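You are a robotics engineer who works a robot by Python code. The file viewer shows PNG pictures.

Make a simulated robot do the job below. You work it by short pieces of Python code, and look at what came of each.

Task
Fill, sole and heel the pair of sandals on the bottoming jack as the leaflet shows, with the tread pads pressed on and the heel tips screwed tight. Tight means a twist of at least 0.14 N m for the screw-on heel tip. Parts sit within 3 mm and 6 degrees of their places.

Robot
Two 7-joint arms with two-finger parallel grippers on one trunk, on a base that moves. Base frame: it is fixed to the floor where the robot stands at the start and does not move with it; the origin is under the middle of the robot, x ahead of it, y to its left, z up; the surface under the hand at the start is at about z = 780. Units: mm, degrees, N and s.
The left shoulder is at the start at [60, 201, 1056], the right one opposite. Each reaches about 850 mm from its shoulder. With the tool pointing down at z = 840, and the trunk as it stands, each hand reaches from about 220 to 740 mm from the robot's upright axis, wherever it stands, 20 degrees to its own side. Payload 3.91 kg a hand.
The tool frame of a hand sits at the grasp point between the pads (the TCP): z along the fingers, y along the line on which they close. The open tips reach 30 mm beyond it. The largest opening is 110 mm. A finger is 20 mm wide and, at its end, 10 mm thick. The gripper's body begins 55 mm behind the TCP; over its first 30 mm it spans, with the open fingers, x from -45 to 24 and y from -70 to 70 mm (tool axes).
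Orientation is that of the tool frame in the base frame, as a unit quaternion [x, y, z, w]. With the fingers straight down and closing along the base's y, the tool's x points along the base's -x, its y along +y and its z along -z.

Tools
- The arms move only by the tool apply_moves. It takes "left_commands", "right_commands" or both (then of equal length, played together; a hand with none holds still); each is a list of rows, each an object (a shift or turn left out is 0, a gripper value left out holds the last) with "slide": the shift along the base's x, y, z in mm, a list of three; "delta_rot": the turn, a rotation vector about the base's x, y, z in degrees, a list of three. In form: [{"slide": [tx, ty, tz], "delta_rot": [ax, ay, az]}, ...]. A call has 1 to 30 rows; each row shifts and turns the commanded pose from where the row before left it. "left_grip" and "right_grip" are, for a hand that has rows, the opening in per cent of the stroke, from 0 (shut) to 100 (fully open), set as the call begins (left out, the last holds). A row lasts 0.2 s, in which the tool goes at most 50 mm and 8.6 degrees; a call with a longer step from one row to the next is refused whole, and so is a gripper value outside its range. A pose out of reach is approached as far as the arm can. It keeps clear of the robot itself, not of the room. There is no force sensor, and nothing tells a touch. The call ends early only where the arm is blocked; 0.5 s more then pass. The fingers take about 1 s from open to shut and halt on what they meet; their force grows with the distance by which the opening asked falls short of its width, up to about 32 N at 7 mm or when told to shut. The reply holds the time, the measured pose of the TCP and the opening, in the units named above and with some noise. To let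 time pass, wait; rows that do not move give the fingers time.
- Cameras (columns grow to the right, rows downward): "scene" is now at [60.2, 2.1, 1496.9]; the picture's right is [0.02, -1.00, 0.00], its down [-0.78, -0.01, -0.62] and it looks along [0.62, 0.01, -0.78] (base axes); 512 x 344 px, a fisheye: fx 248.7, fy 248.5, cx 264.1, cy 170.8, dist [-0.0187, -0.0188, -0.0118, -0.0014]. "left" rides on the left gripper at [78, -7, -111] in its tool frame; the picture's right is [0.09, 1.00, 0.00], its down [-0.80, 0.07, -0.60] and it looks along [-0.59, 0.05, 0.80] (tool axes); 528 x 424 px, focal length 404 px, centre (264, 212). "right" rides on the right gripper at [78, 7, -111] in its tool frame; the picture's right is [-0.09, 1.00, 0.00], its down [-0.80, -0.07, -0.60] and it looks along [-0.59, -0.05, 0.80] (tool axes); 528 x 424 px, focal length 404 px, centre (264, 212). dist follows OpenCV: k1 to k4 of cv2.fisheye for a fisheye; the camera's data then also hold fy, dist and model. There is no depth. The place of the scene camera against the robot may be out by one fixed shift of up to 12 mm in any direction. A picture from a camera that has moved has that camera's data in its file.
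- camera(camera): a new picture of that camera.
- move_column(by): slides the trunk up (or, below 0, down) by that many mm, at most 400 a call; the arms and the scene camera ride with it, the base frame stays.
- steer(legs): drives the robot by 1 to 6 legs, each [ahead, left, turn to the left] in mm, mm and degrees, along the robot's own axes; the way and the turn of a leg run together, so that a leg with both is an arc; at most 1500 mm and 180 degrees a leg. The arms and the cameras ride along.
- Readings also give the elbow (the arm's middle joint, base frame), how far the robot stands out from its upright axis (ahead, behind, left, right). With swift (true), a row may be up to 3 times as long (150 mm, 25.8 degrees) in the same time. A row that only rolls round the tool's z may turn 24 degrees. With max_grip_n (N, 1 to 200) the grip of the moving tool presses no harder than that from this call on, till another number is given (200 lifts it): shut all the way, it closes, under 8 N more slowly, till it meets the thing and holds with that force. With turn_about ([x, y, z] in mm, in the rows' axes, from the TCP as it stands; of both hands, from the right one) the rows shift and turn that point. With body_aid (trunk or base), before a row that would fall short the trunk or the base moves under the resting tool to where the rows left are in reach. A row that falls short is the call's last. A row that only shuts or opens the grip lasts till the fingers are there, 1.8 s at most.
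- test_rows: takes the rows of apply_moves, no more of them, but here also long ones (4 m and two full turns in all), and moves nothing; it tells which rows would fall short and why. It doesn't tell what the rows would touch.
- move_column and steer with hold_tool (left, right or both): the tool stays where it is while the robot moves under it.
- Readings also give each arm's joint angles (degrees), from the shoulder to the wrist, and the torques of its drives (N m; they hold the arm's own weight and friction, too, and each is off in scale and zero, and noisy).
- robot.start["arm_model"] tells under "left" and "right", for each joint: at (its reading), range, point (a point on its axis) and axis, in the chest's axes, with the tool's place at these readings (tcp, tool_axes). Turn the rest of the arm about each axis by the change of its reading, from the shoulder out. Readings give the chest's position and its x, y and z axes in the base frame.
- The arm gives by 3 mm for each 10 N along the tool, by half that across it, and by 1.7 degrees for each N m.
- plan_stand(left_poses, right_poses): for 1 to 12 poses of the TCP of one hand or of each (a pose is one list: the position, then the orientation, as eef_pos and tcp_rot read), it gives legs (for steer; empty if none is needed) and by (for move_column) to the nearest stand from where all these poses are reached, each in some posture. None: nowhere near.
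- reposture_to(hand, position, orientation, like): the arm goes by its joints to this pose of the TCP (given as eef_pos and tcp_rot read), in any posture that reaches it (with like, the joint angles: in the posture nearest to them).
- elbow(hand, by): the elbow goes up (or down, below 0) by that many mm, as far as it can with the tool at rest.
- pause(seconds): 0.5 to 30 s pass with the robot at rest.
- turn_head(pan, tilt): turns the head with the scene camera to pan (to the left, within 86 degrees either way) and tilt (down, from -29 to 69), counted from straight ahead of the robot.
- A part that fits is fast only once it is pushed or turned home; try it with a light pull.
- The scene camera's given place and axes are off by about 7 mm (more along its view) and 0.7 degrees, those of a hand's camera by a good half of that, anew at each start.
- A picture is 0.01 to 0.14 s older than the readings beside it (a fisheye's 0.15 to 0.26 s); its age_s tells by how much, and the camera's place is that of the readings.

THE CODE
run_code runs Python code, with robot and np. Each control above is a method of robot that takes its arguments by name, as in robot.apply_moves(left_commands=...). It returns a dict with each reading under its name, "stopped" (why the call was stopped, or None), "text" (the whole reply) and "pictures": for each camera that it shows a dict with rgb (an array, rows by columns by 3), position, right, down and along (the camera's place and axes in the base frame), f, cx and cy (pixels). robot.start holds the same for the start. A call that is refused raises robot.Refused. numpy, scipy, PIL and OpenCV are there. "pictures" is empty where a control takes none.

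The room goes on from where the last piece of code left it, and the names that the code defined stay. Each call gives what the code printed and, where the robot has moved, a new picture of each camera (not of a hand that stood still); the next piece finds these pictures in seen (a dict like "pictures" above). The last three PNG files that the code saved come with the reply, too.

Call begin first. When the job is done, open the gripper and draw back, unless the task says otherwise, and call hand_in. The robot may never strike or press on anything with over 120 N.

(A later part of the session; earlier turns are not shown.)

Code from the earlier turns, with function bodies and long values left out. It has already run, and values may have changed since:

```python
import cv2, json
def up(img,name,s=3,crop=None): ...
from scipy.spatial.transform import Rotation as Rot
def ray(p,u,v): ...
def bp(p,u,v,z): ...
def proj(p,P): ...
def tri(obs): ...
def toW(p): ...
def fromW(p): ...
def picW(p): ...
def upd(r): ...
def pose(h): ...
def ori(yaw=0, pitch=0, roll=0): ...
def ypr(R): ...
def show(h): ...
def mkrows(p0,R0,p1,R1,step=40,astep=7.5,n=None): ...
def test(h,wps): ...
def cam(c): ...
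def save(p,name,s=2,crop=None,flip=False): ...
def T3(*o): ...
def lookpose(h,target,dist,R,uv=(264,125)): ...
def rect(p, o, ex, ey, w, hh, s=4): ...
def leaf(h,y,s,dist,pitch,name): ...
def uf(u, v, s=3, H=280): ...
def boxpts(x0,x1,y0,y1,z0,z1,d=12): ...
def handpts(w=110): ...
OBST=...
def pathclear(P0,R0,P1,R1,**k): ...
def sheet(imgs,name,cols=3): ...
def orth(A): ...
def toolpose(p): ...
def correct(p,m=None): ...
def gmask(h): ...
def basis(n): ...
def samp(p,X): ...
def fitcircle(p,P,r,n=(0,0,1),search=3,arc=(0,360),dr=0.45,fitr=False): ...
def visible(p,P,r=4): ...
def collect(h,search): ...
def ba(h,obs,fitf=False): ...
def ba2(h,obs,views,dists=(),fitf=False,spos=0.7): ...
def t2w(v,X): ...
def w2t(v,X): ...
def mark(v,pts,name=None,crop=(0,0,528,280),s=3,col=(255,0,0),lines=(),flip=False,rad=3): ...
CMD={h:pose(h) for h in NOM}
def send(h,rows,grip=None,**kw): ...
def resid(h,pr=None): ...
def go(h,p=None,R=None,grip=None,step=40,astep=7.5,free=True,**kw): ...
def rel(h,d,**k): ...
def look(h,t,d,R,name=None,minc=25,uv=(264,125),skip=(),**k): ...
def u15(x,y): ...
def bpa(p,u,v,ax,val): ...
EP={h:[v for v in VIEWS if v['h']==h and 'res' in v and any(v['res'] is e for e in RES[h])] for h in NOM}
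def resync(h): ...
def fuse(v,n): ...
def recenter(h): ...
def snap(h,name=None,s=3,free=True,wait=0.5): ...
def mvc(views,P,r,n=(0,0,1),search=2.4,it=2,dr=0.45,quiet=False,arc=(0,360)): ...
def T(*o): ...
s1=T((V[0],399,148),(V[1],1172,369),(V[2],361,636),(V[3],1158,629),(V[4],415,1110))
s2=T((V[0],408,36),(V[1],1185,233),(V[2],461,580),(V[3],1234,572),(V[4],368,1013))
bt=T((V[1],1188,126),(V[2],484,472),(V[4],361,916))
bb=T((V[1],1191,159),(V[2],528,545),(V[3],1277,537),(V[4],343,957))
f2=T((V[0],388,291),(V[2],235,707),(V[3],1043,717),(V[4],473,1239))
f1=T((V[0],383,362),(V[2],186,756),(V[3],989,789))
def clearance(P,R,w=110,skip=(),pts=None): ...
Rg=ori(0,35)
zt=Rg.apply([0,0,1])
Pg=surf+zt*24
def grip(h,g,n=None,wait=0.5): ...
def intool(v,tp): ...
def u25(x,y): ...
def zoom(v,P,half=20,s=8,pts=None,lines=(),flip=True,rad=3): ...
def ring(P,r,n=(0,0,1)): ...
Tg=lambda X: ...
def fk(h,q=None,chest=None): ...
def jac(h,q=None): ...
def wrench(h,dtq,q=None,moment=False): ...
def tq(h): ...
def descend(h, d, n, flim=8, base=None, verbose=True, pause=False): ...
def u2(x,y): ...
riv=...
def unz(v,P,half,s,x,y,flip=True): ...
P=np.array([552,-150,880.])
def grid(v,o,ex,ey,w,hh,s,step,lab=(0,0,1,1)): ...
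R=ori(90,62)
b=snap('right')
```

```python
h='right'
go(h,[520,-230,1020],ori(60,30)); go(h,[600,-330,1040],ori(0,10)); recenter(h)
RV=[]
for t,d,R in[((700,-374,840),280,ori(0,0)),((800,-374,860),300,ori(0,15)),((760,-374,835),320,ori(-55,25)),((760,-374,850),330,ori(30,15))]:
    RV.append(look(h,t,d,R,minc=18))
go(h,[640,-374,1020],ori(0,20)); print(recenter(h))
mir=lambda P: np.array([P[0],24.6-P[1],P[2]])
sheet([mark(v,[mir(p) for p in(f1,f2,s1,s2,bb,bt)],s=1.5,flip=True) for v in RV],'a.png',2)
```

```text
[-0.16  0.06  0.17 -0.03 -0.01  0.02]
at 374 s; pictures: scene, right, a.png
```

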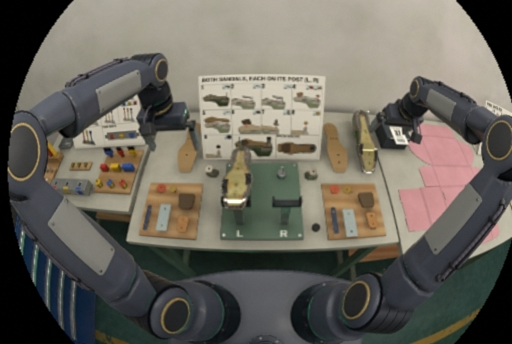

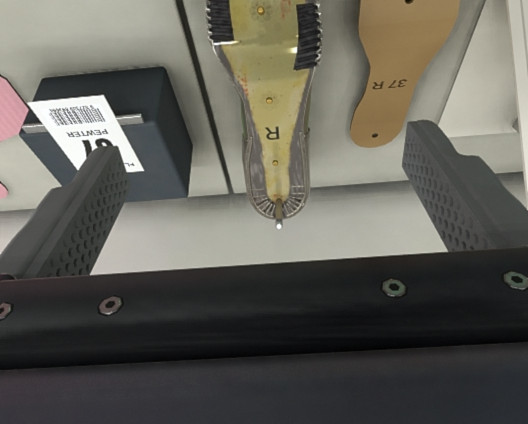

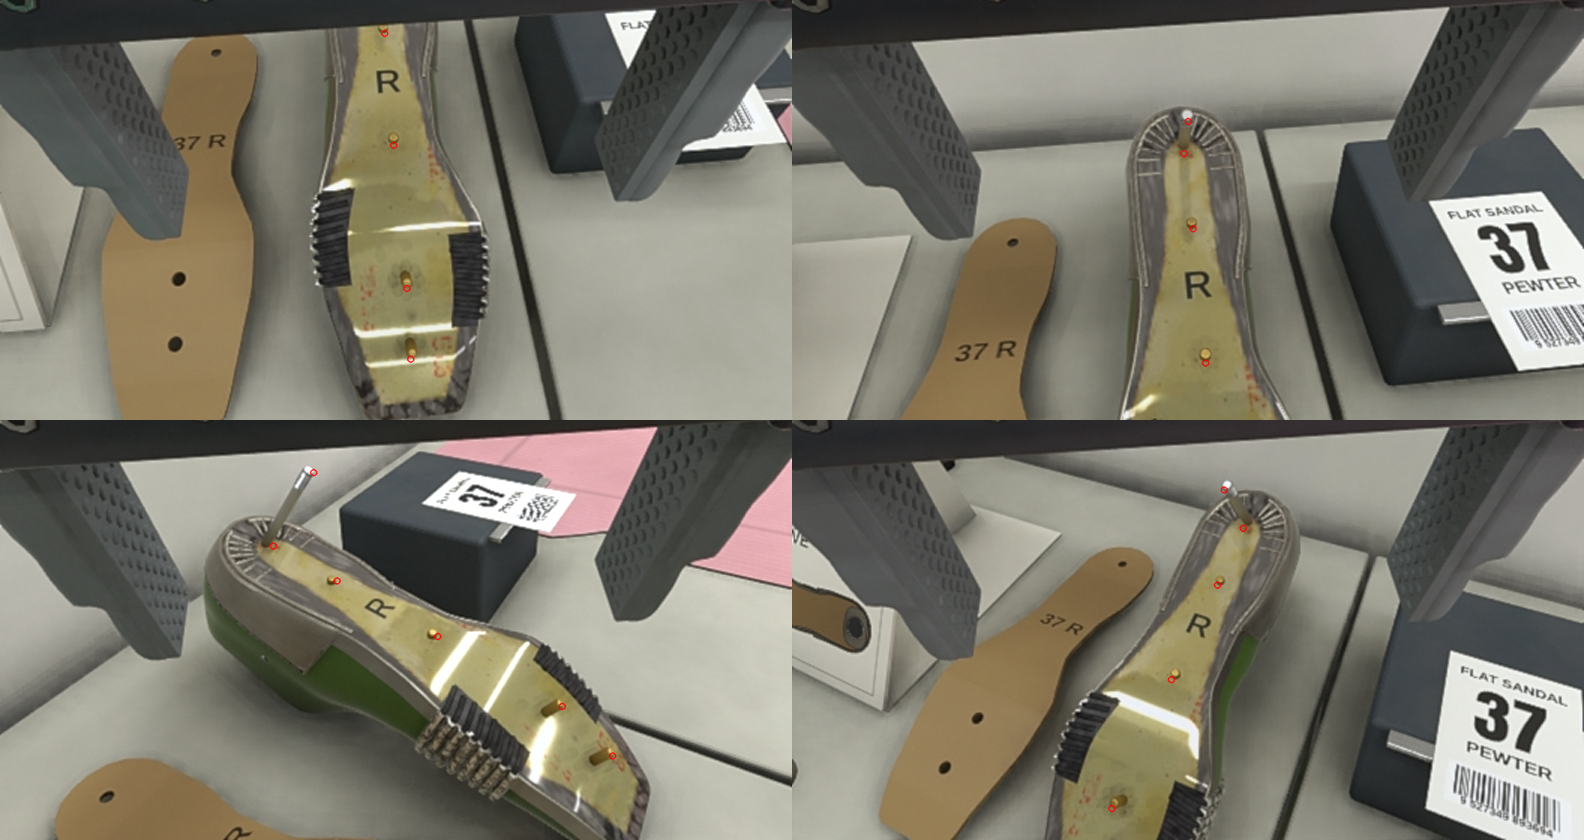

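```python
V=RV
r_s1=T((V[0],393,137),(V[1],1205,354),(V[2],432,632),(V[3],1175,673))
r_s2=T((V[0],383,28),(V[1],1191,222),(V[2],332,579),(V[3],1219,580))
r_bt=T((V[1],1187,114),(V[2],309,469),(V[3],1227,484))
r_f2=T((V[0],406,281),(V[2],557,705),(V[3],1116,802))
print(r_s1-mir(s1),r_s2-mir(s2),r_bt-mir(bt),r_f2-mir(f2))
off=np.mean([r_s1-mir(s1),r_s2-mir(s2),r_bt-mir(bt)],0)
PgR=mir(Pg)+off+[0,-0.7,0]; print(PgR, clearance(PgR,Rg,w=74,skip=('lastR','boltR','lastRtoe')))
print(T((V[1],1347,145),(V[2],341,508)),T((V[1],1392,385),(V[2],483,620)))
h='right'
test(h,[(PgR-zt*100,Rg),(PgR,Rg)])
go(h,PgR-zt*100,Rg,grip=67); go(h,PgR-zt*50,step=15); v2=snap(h); print(v2['res'])
mark(v2,[r_s1,r_s2],'a.png',s=2,flip=True)
```

```text
[ 740.92 -374.17  858.51] [0.3, 0.2, 0.3, 0.3]
[ 798.69 -373.61  871.57] [0.1, 0.3, 0.5, 0.3]
[ 806.06 -373.87  931.55] [0.3, 0.4, 0.4]
[ 678.6  -374.74  840.89] [0.3, 0.7, 0.5]
[ 3.27 -0.37  1.07] [3.02 0.33 0.48] [ 2.91 -0.24  1.26] [ 2.86 -0.21 -0.4 ]
[ 781.46 -373.19  841.98] (17.1, 'box')
[ 861.24 -468.43  854.42] [0.0, 0.0]
[ 750.93 -466.47  798.25] [1.2, 1.2]
[ 861.24 -468.43  854.42] [ 750.93 -466.47  798.25]
every row is in reach
[-0.09  0.94  0.3  -0.04  0.25 -0.29]
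at 377 s; pictures: scene, right, a.png
```

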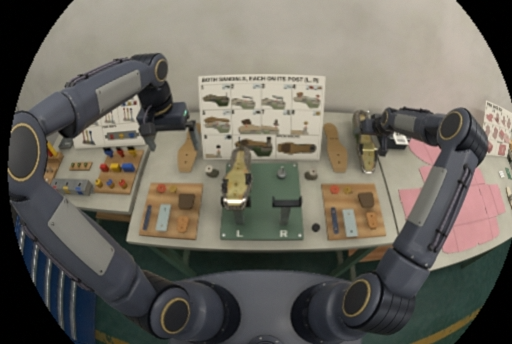

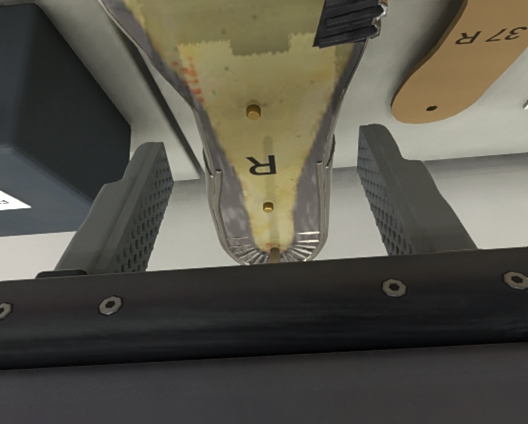

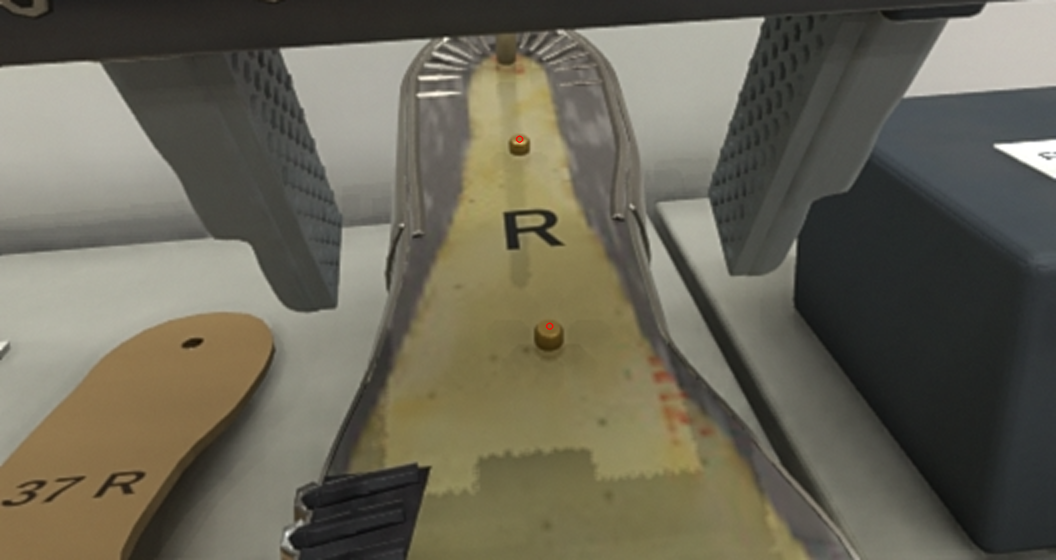

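```python
PgR[1]=-371.9
go(h,PgR-zt*48,step=10); go(h,PgR,step=10); v0=snap(h)
print(grip(h,0)); v1=snap(h,free=False)
rel(h,[0,0,25],step=5,free=False); v2=snap(h,free=False)
go(h,[740,-365,1000],Rg,step=25,free=False)
for k in('lastR','boltR','lastRtoe'): del OBST[k]
go(h,[600,-230,1130],ori(0,0),step=25,astep=4,free=False)
go(h,[550,-30,1150],step=25,free=False); vh=snap(h,free=False); print(vh['res'],vh['w'])
sheet([mark(v,[],s=1.5,flip=True) for v in(v0,v1,v2,vh)],'a.png',2)
wp=[([580,300,1070],ori(-90,30)),([580,200,1010],ori(-90,82))]
P0,R0=CMD['left']
for P,R in wp: print(pathclear(P0,R0,P,R)); P0,R0=P,R
test('left',wp)
```

```text
58.6
[ 0.11  1.73  0.37  0.07 -0.33  0.04] 58.6
(82.7, 'lastL')
(63.5, 'lastL')
every row is in reach
at 391 s; pictures: scene, right, a.png
```

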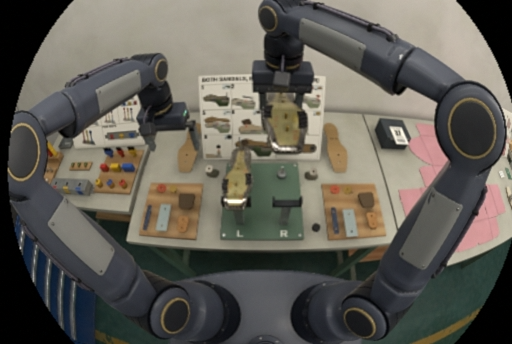

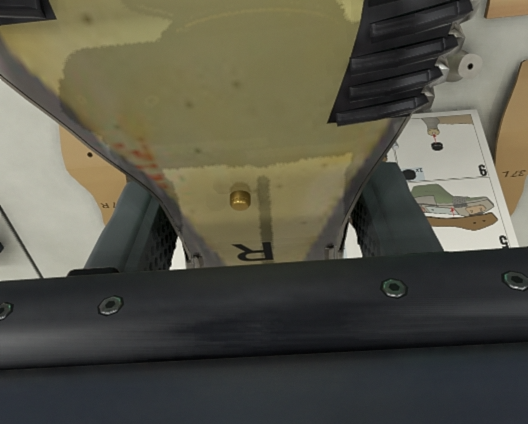

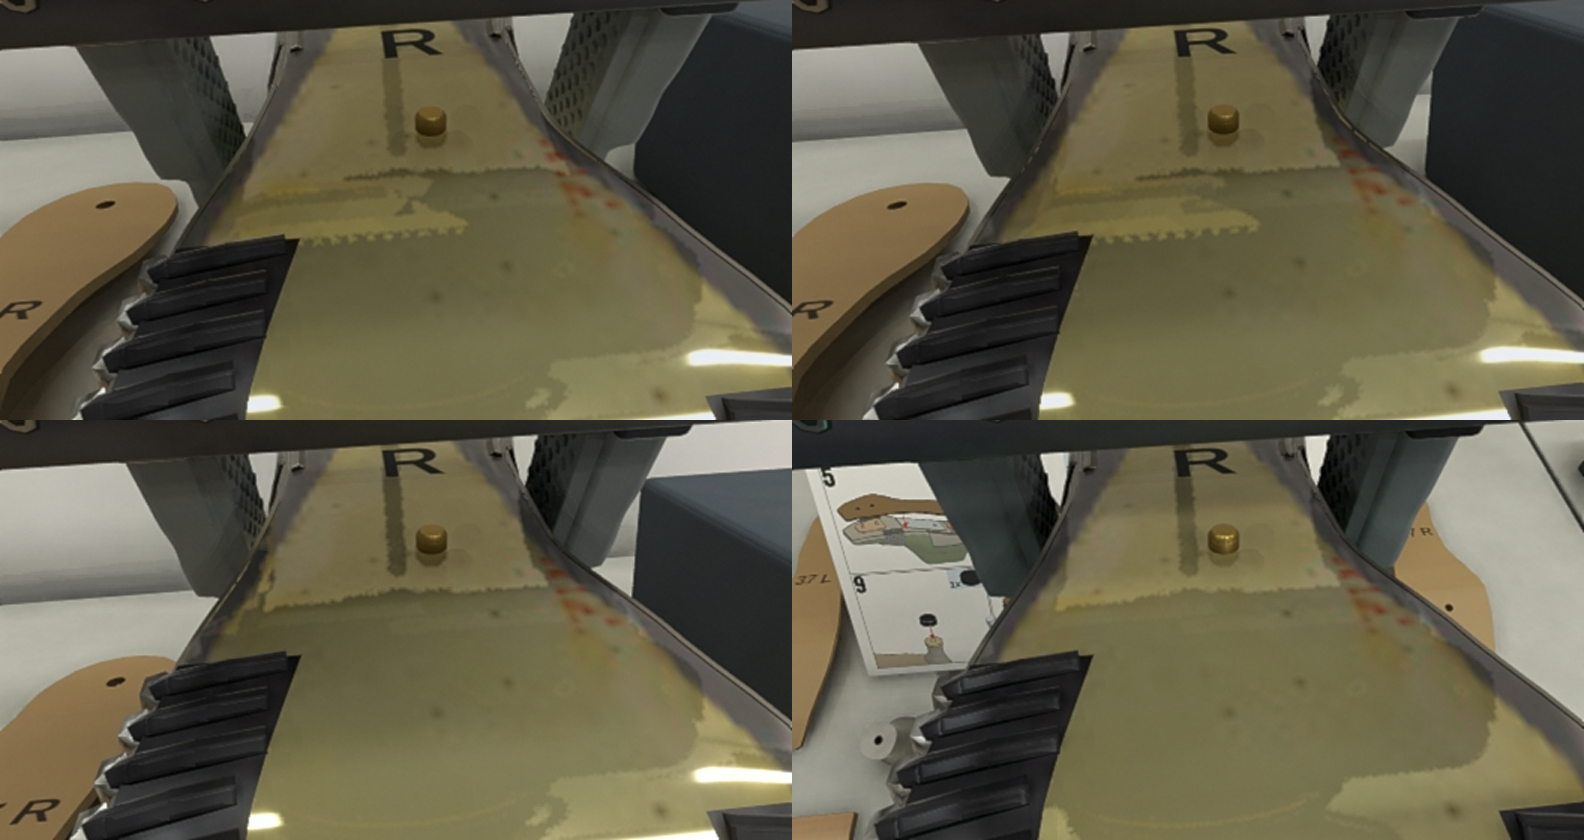

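```python
for P,R in wp: go('left',P,R)
skR=np.array([-50.3,-3.0,81.2]); UR=[]
for yaw in(0,45,-35):
    R=ori(yaw,0); P=np.array([590,-10,1060])-R.apply(skR); print(P)
    if 'every' not in test('right',[(P,R)])['text']: continue
    go('right',P,R,step=25,astep=4,free=False); a=snap('right',free=False); b=snap('left'); UR.append(intool(b,a['tool'])); print(a['res'],b['res'])
go('right',[560,-50,1130],ori(0,0),step=25,astep=4,free=False)
rivR=riv*[1,-1,1]
sheet([zoom(v,skR,lines=[ring(skR,4.5)]) for v in UR]+[zoom(v,rivR) for v in UR],'a.png',3)
sheet([mark(v,[skR,rivR],s=1.5,flip=True) for v in UR],'b.png',2)
```

```text
[ 539.7   -7.  1141.2]
every row is in reach
[-1.25  1.12 -0.29 -0.02 -0.16 -0.01] [-0.59  3.35  0.85 -0.18  0.08  0.14]
[ 552.31  -43.45 1141.2 ]
every row is in reach
[ 0.4  -0.68  0.18  0.1  -0.25 -0.19] [-0.57  3.12  0.84 -0.17  0.08  0.14]
[ 550.52   21.31 1141.2 ]
every row is in reach
[ 0.21 -0.71  0.73 -0.32  0.12  0.05] [-0.56  3.45  0.8  -0.19  0.08  0.14]
at 410 s; pictures: scene, right, left, a.png, b.png
```

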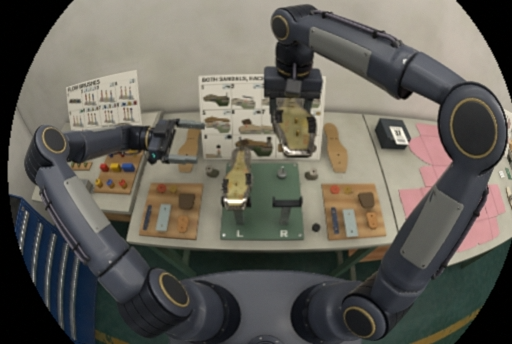

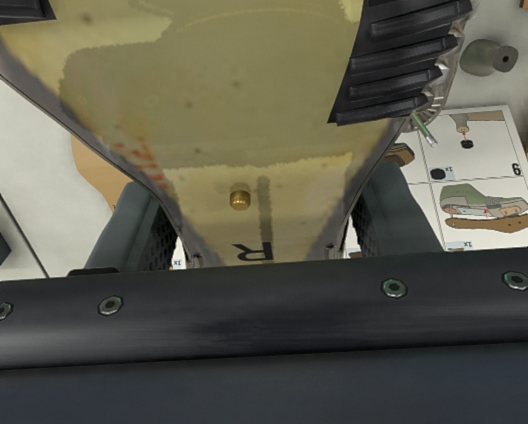

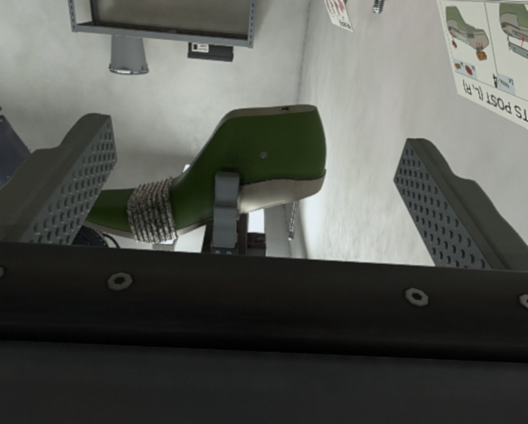

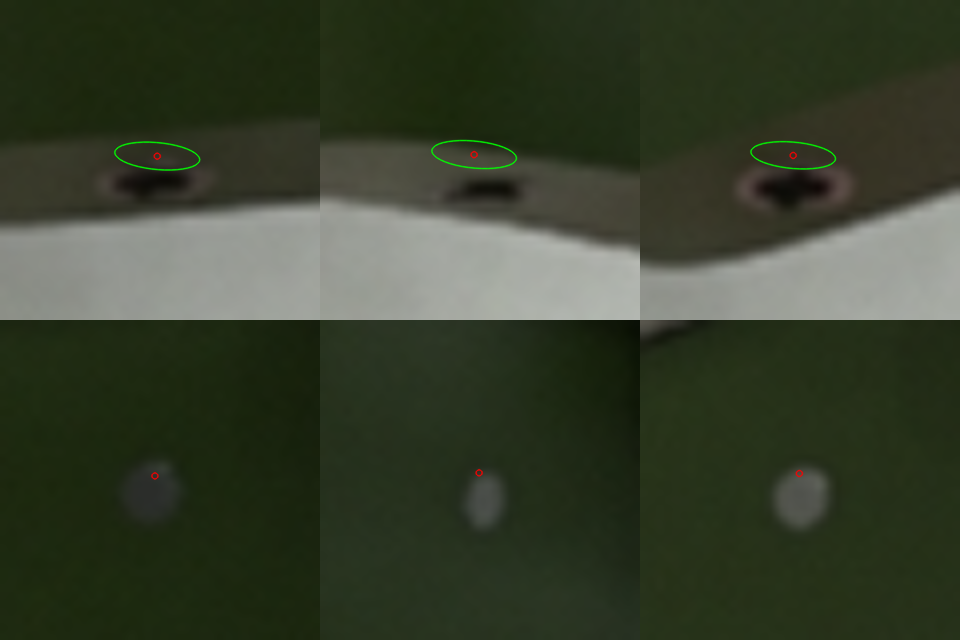

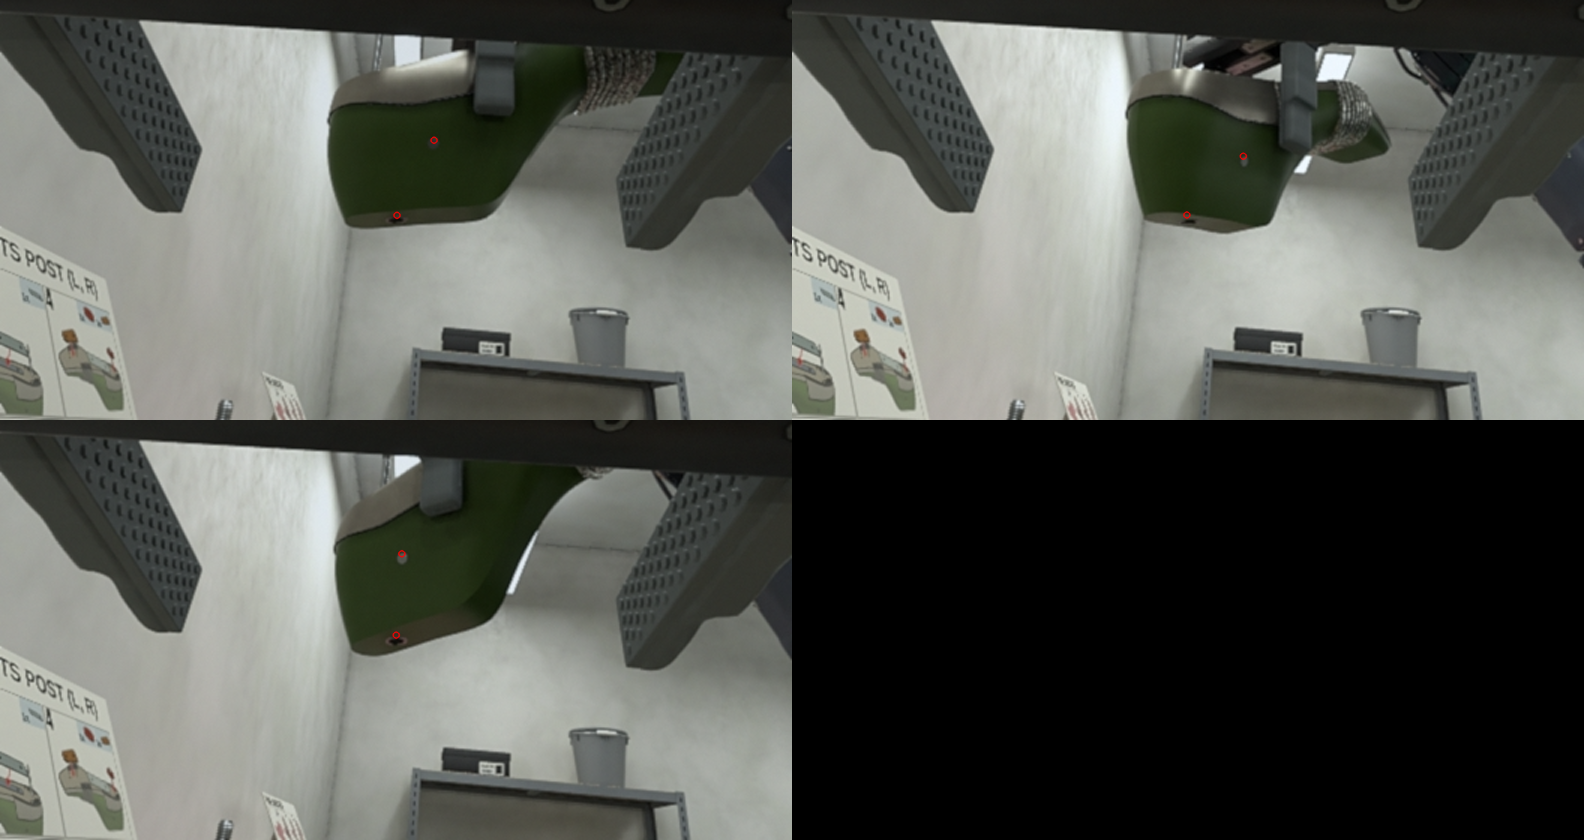

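```python
s_,e=tri([(v,*unz(v,skR,20,8,*q)) for v,q in zip(UR,[(156,183),(485,189),(795,188)])]); print(s_,e)
print(tri([(v,*unz(v,rivR,20,8,*q)) for v,q in zip(UR,[(151,494),(485,501),(801,498)])]))
print(np.array([v['res'][:3] for v in EP['left'][-22:]]).round(1).tolist())
skR=np.array([s_[0],s_[1],82.0])
go('left',[580,260,1060],ori(-90,30))
R=ori(0,0); Pin=np.array([619.3,-52.8,841.5])-R.apply(skR); print(Pin)
go('right',Pin+[0,0,60],R,step=20,free=False); go('right',Pin+[0,0,12],step=5,free=False)
descend('right',[0,0,-2],4)
a=snap('right',free=False); print(a['res'])
mark(a,[],'a.png',flip=True)
```

```text
[-49.5   -2.1   84.83] [0.7, 0.3, 0.5]
(array([-31.96,  21.82,  47.5 ]), [0.8, 0.5, 0.4])
[[-0.5, 0.0, -1.1], [-0.5, 0.6, -0.3], [-0.6, 0.3, -0.2], [-0.4, 0.0, -0.6], [1.3, 0.2, -1.3], [0.9, 1.4, -0.6], [-0.7, 0.5, -0.5], [0.3, 0.2, -0.2], [-0.5, 0.3, 0.3], [-0.1, 0.6, -0.2], [0.7, 0.0, 0.6], [0.1, -0.3, 0.7], [-1.6, -1.6, 1.0], [-0.6, -1.0, 0.2], [-1.2, 0.0, -0.6], [-1.1, 1.2, -0.3], [-0.0, 0.1, -0.2], [0.0, 2.2, 0.3], [0.8, 1.0, 0.3], [0.5, 2.5, 4.7], [-0.2, 1.0, 0.0], [-0.6, 3.4, 0.8]]
[569.8 -50.7 923.5]
[569.8 -50.7 933.5] res [-0.7  -1.19  1.  ] F [ 1.   0.1 -0.8]
[569.8 -50.7 931.5] res [-1.11  0.25  0.3 ] F [ 0.3 -0.3  0.7]
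[569.8 -50.7 929.5] res [0.78 0.7  1.  ] F [ 0.3 -0.2  0.9]
[569.8 -50.7 927.5] res [-1.01  0.21  1.5 ] F [ 0.6 -0.2 -0.5]
[ 0.42 -0.06  0.98 -0.32 -0.31  0.23]
at 419 s; pictures: scene, right, left, a.png
```

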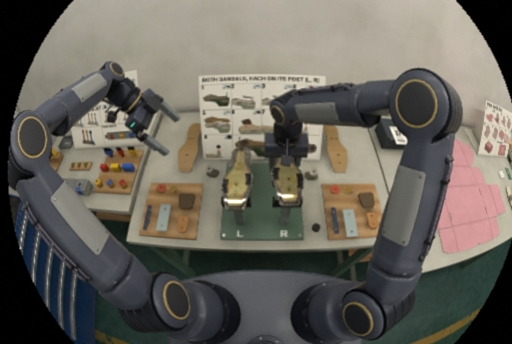

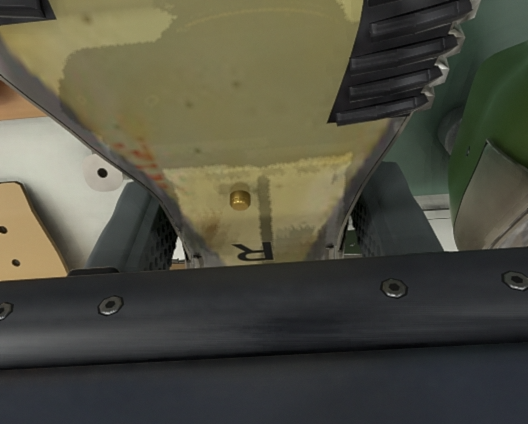

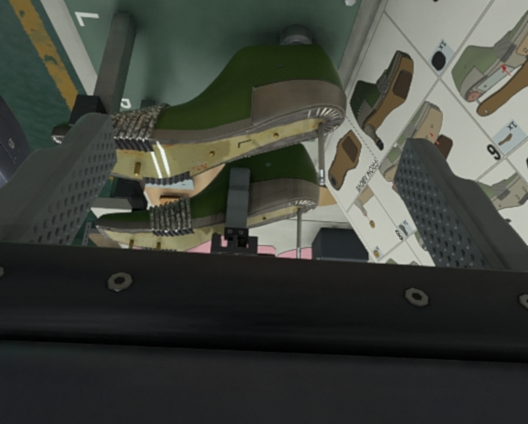

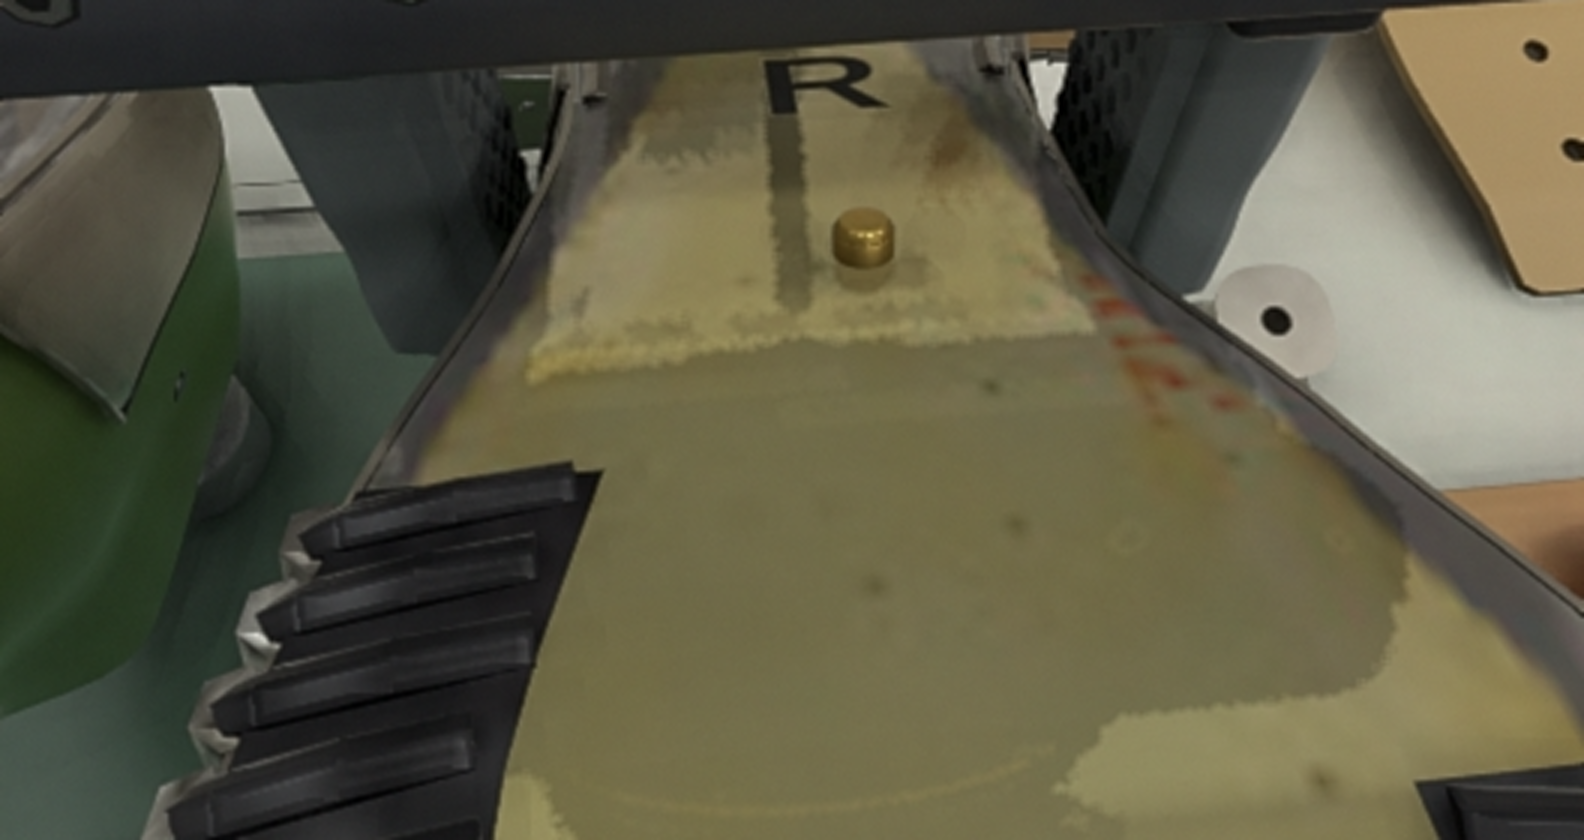

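```python
b=snap('left'); print(b['res'])
sheet([grid(b,[610,77,990],[1,0,0],[0,0,-1],60,120,8,10,(610,990,1,-1)),grid(b,[610,-52.8,1020],[1,0,0],[0,0,-1],60,120,8,10,(610,1020,1,-1))],'a.png',2)
```

```text
[-0.93  1.65  0.05 -0.12  0.06 -0.09]
at 420 s; pictures: scene, a.png
```

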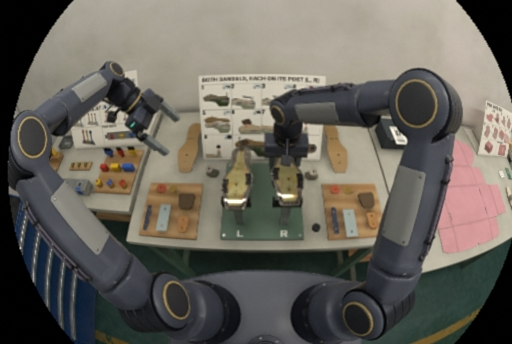

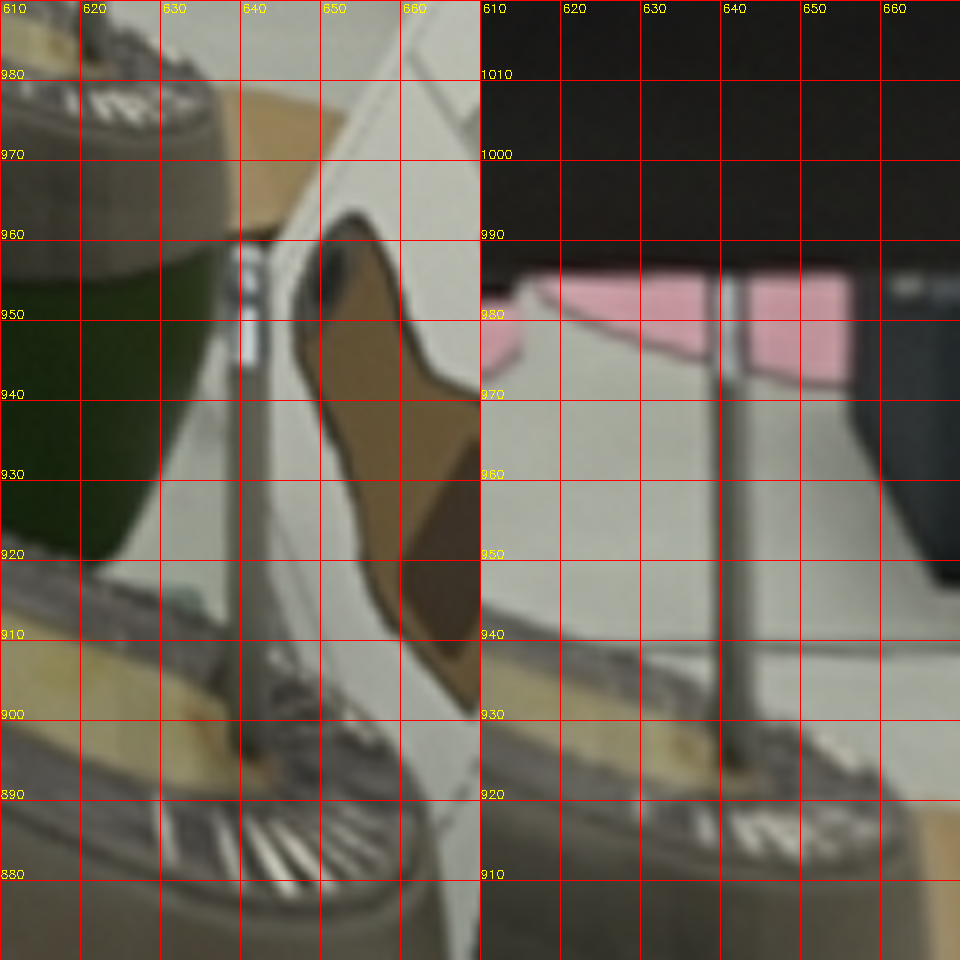

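```python
rel('right',[-1.2,0,1],free=False); rel('right',[0,0,-2],free=False)
t0=tq('right'); ok=descend('right',[0,0,-2],18,flim=9,base=t0)
a=snap('right',free=False); b=snap('left'); print(ok,a['res'])
mark(b,[],'a.png',flip=True)
```

```text
[568.6 -50.7 924.5] res [-0.12 -0.85  0.5 ] F [-0.1 -0.2 -1.2]
[568.6 -50.7 922.5] res [ 0.58 -0.15  0.9 ] F [ 1.   0.  -1.1]
[568.6 -50.7 920.5] res [0.28 0.18 1.8 ] F [ 0.9  0.  -1. ]
[568.6 -50.7 918.5] res [-0.5  -1.02  0.5 ] F [ 0.1  0.  -0. ]
[568.6 -50.7 916.5] res [0.81 0.72 2.3 ] F [ 0.4 -0.4 -0.3]
[568.6 -50.7 914.5] res [-0.12 -0.31  1.4 ] F [ 0.3  0.  -0. ]
[568.6 -50.7 912.5] res [-0.97  0.55  1.9 ] F [ 0.8 -0.1 -0.9]
[568.6 -50.7 910.5] res [ 0.23 -0.23  1.3 ] F [ 0.3  0.  -0.2]
[568.6 -50.7 908.5] res [-1.31 -0.61  0.2 ] F [ 0.5 -0.3 -0.3]
[568.6 -50.7 906.5] res [-0.45 -1.15  2.  ] F [ 2.8  0.2 -0.6]
[568.6 -50.7 904.5] res [0.43 0.01 0.9 ] F [ 0.9 -0.6 -0.6]
[568.6 -50.7 902.5] res [-0.12  1.08  1.6 ] F [ 4.1  0.6 -1.2]
[568.6 -50.7 900.5] res [0.82 0.19 1.6 ] F [1.8 1.2 0.7]
[568.6 -50.7 898.5] res [0.85 0.28 3.6 ] F [3.2 0.7 5.1]
[568.6 -50.7 896.5] res [-0.02 -0.03  4.  ] F [ 3.6 -0.1  6.7]
[568.6 -50.7 894.5] res [-0.02 -0.03  6.  ] F [ 1.6 -0.4 12.7]
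False [ 0.33  0.05  6.06 -0.19  0.08 -0.06]
at 430 s; pictures: scene, right, a.png
```

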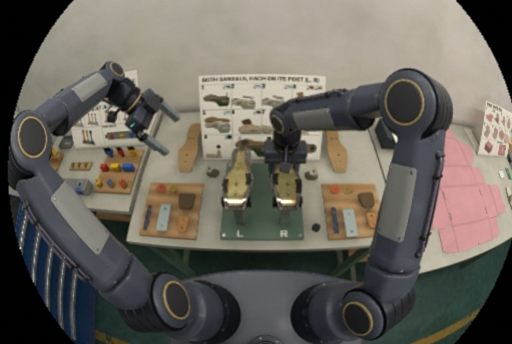

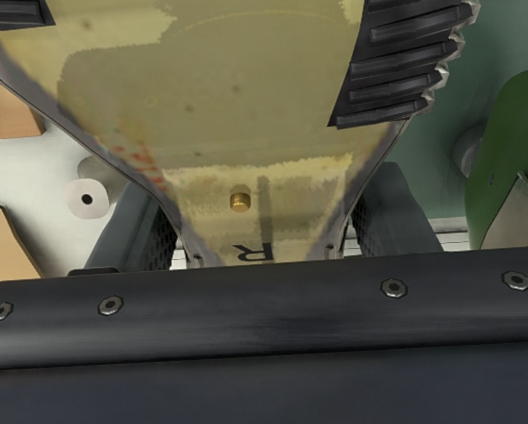

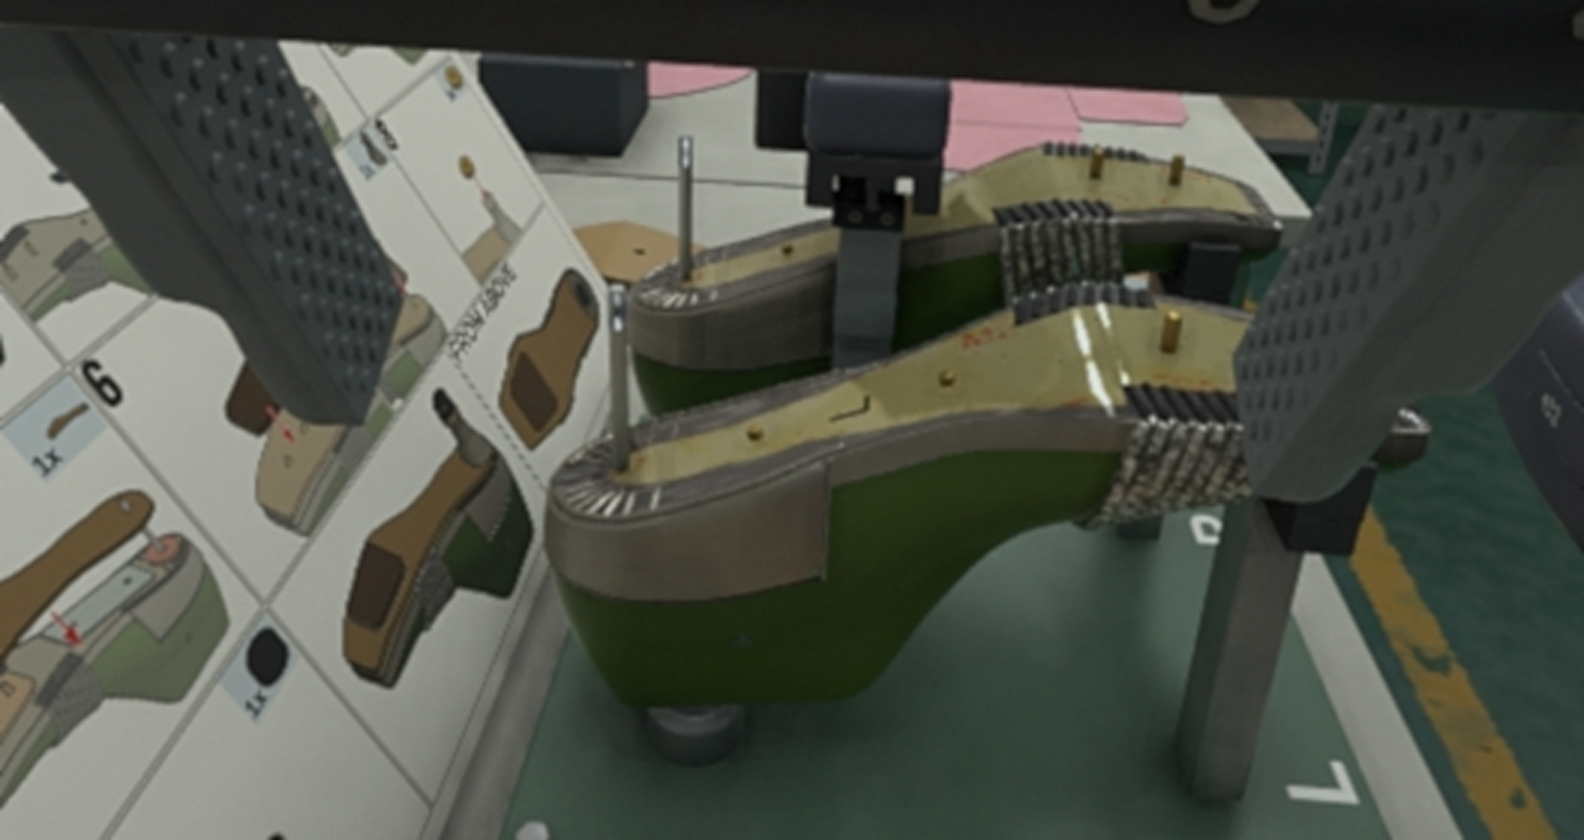

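```python
rel('right',[0,0,4],free=False); print(grip('right',68)); rel('right',[0,0,110],step=15)
OBST['lastR']=(410,668,-94,-12,800,962); OBST['boltR']=(634,648,-60,-45,880,962); OBST['lastL']=(410,668,36,118,800,962)
go('right',[540,-200,1080],grip=100)
b=snap('left')
sheet([grid(b,[440,77,980],[1,0,0],[0,0,-1],230,100,6,10,(440,980,1,-1)),grid(b,[440,-52.8,980],[1,0,0],[0,0,-1],230,100,6,10,(440,980,1,-1))],'a.png',1)
```

```text
74.6
at 436 s; pictures: scene, right, a.png
```

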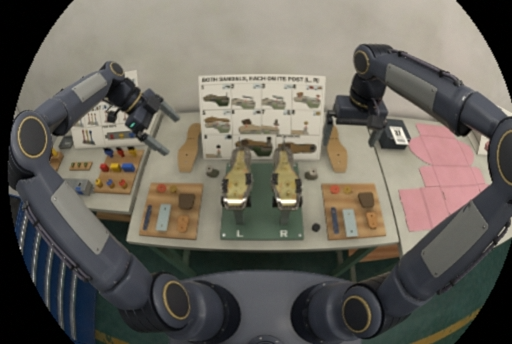

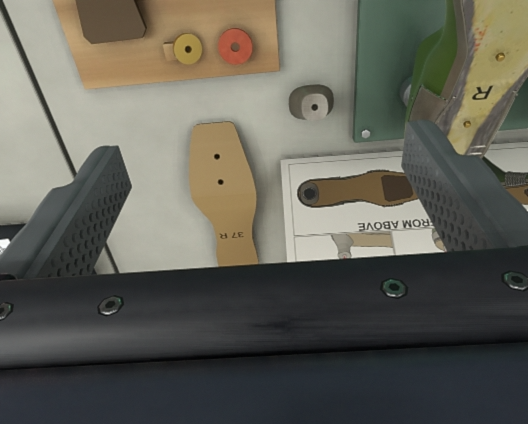

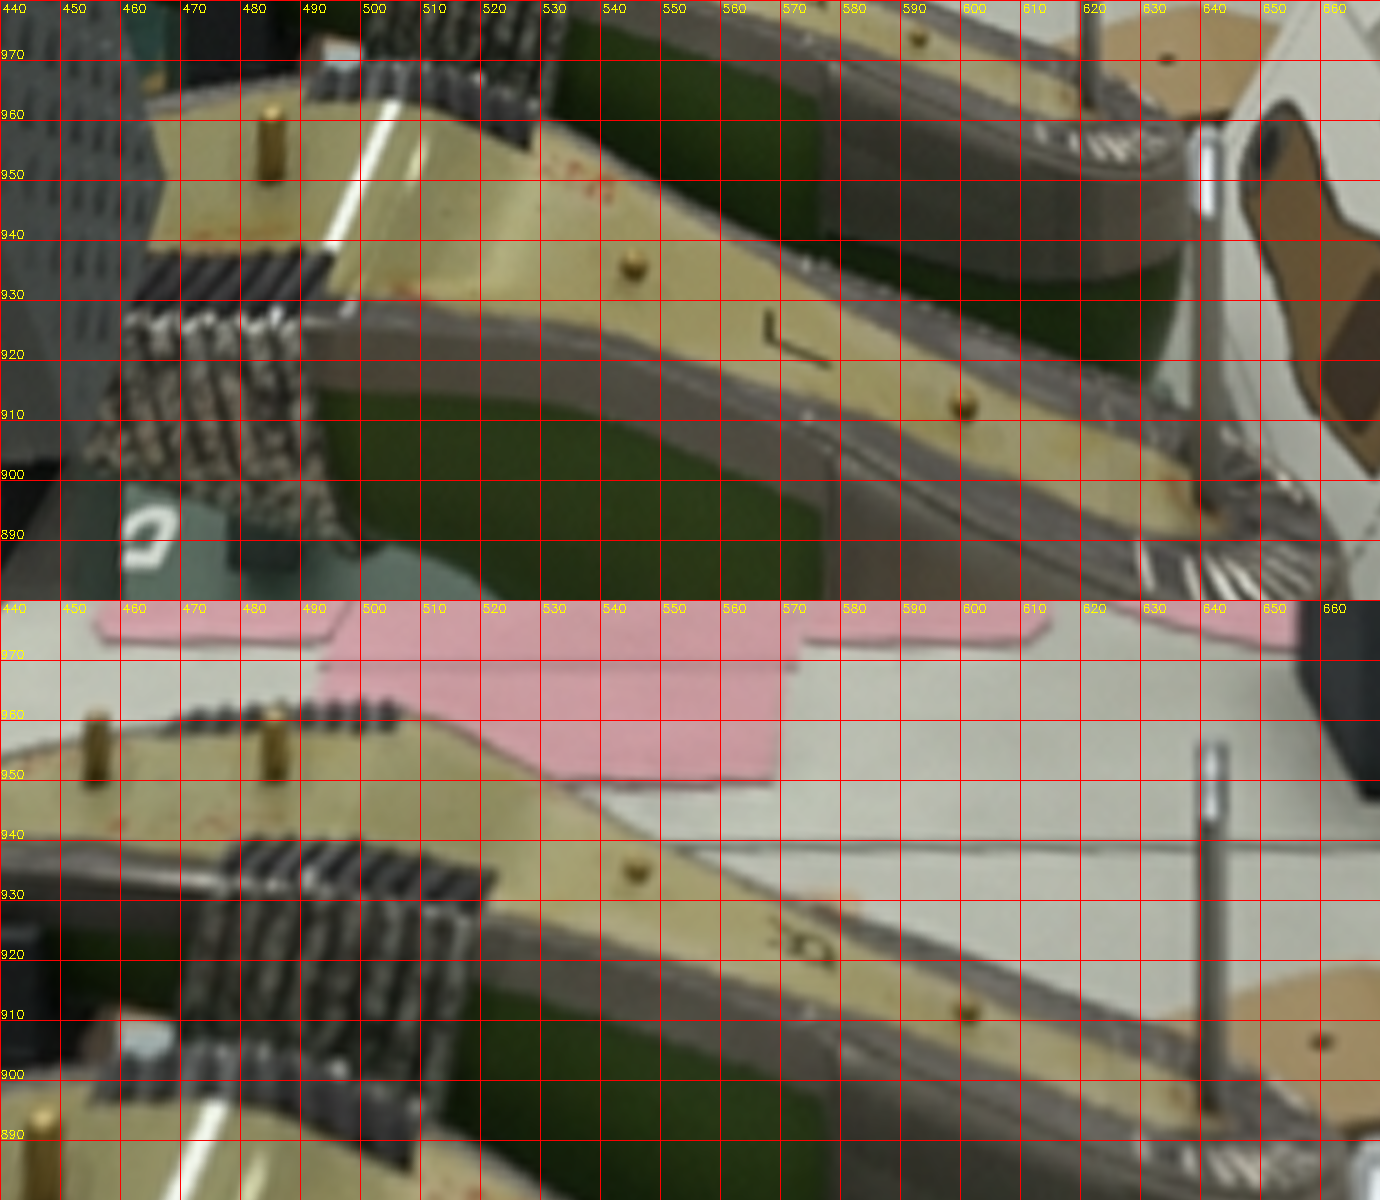

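```python
def recenter(h,n=6):
    F=[v for v in EP[h] if v['free']][-n:]
    if not F: return
    m=np.mean([v['res'] for v in F],0); dR=Rot.from_rotvec(m[3:],degrees=True)
    CMD[h]=(CMD[h][0]+m[:3],dR*CMD[h][1])
    EP[h]=[v for v in EP[h] if v['i']>=F[0]['i']]
    for v in EP[h]:
        v['cmd']=(v['cmd'][0]+m[:3],dR*v['cmd'][1]); v['res']=v['res']-m; fuse(v,len(F))
    return m
def fuse(v,n):
    k=0.45 if v['free'] else 0.7
    v['tool']=(v['cmd'][0]+k*v['res'][:3],v['camtool'][1]); correct(v)
go('left',[480,260,1100],ori(0,0)); snap('left'); print(recenter('left',3))
h='right'; SV=[]
for t,d,R in[((750,-258,795),380,ori(0,-8)),((690,-258,795),260,ori(0,0)),((760,-258,790),300,ori(75,25)),((750,-258,790),300,ori(90,50)),((840,-258,790),280,ori(15,20))]:
    try: SV.append(look(h,t,d,R,minc=18))
    except RuntimeError as e: print(e)
go(h,[640,-300,1000],ori(0,20)); print(recenter(h,5))
sheet([mark(v,[],s=1.5,flip=True) for v in SV],'a.png',2)
```

```text
[-1.11  1.86  0.57 -0.09  0.02 -0.03]
clearance (0.0, 'box') at [ 744.59 -409.46  859.77]
clearance (9.5, 'leaflet') at [ 759.25 -274.83  911.82]
[-0.14  0.4   0.47  0.01  0.02 -0.15]
at 449 s; pictures: scene, right, left, a.png
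```

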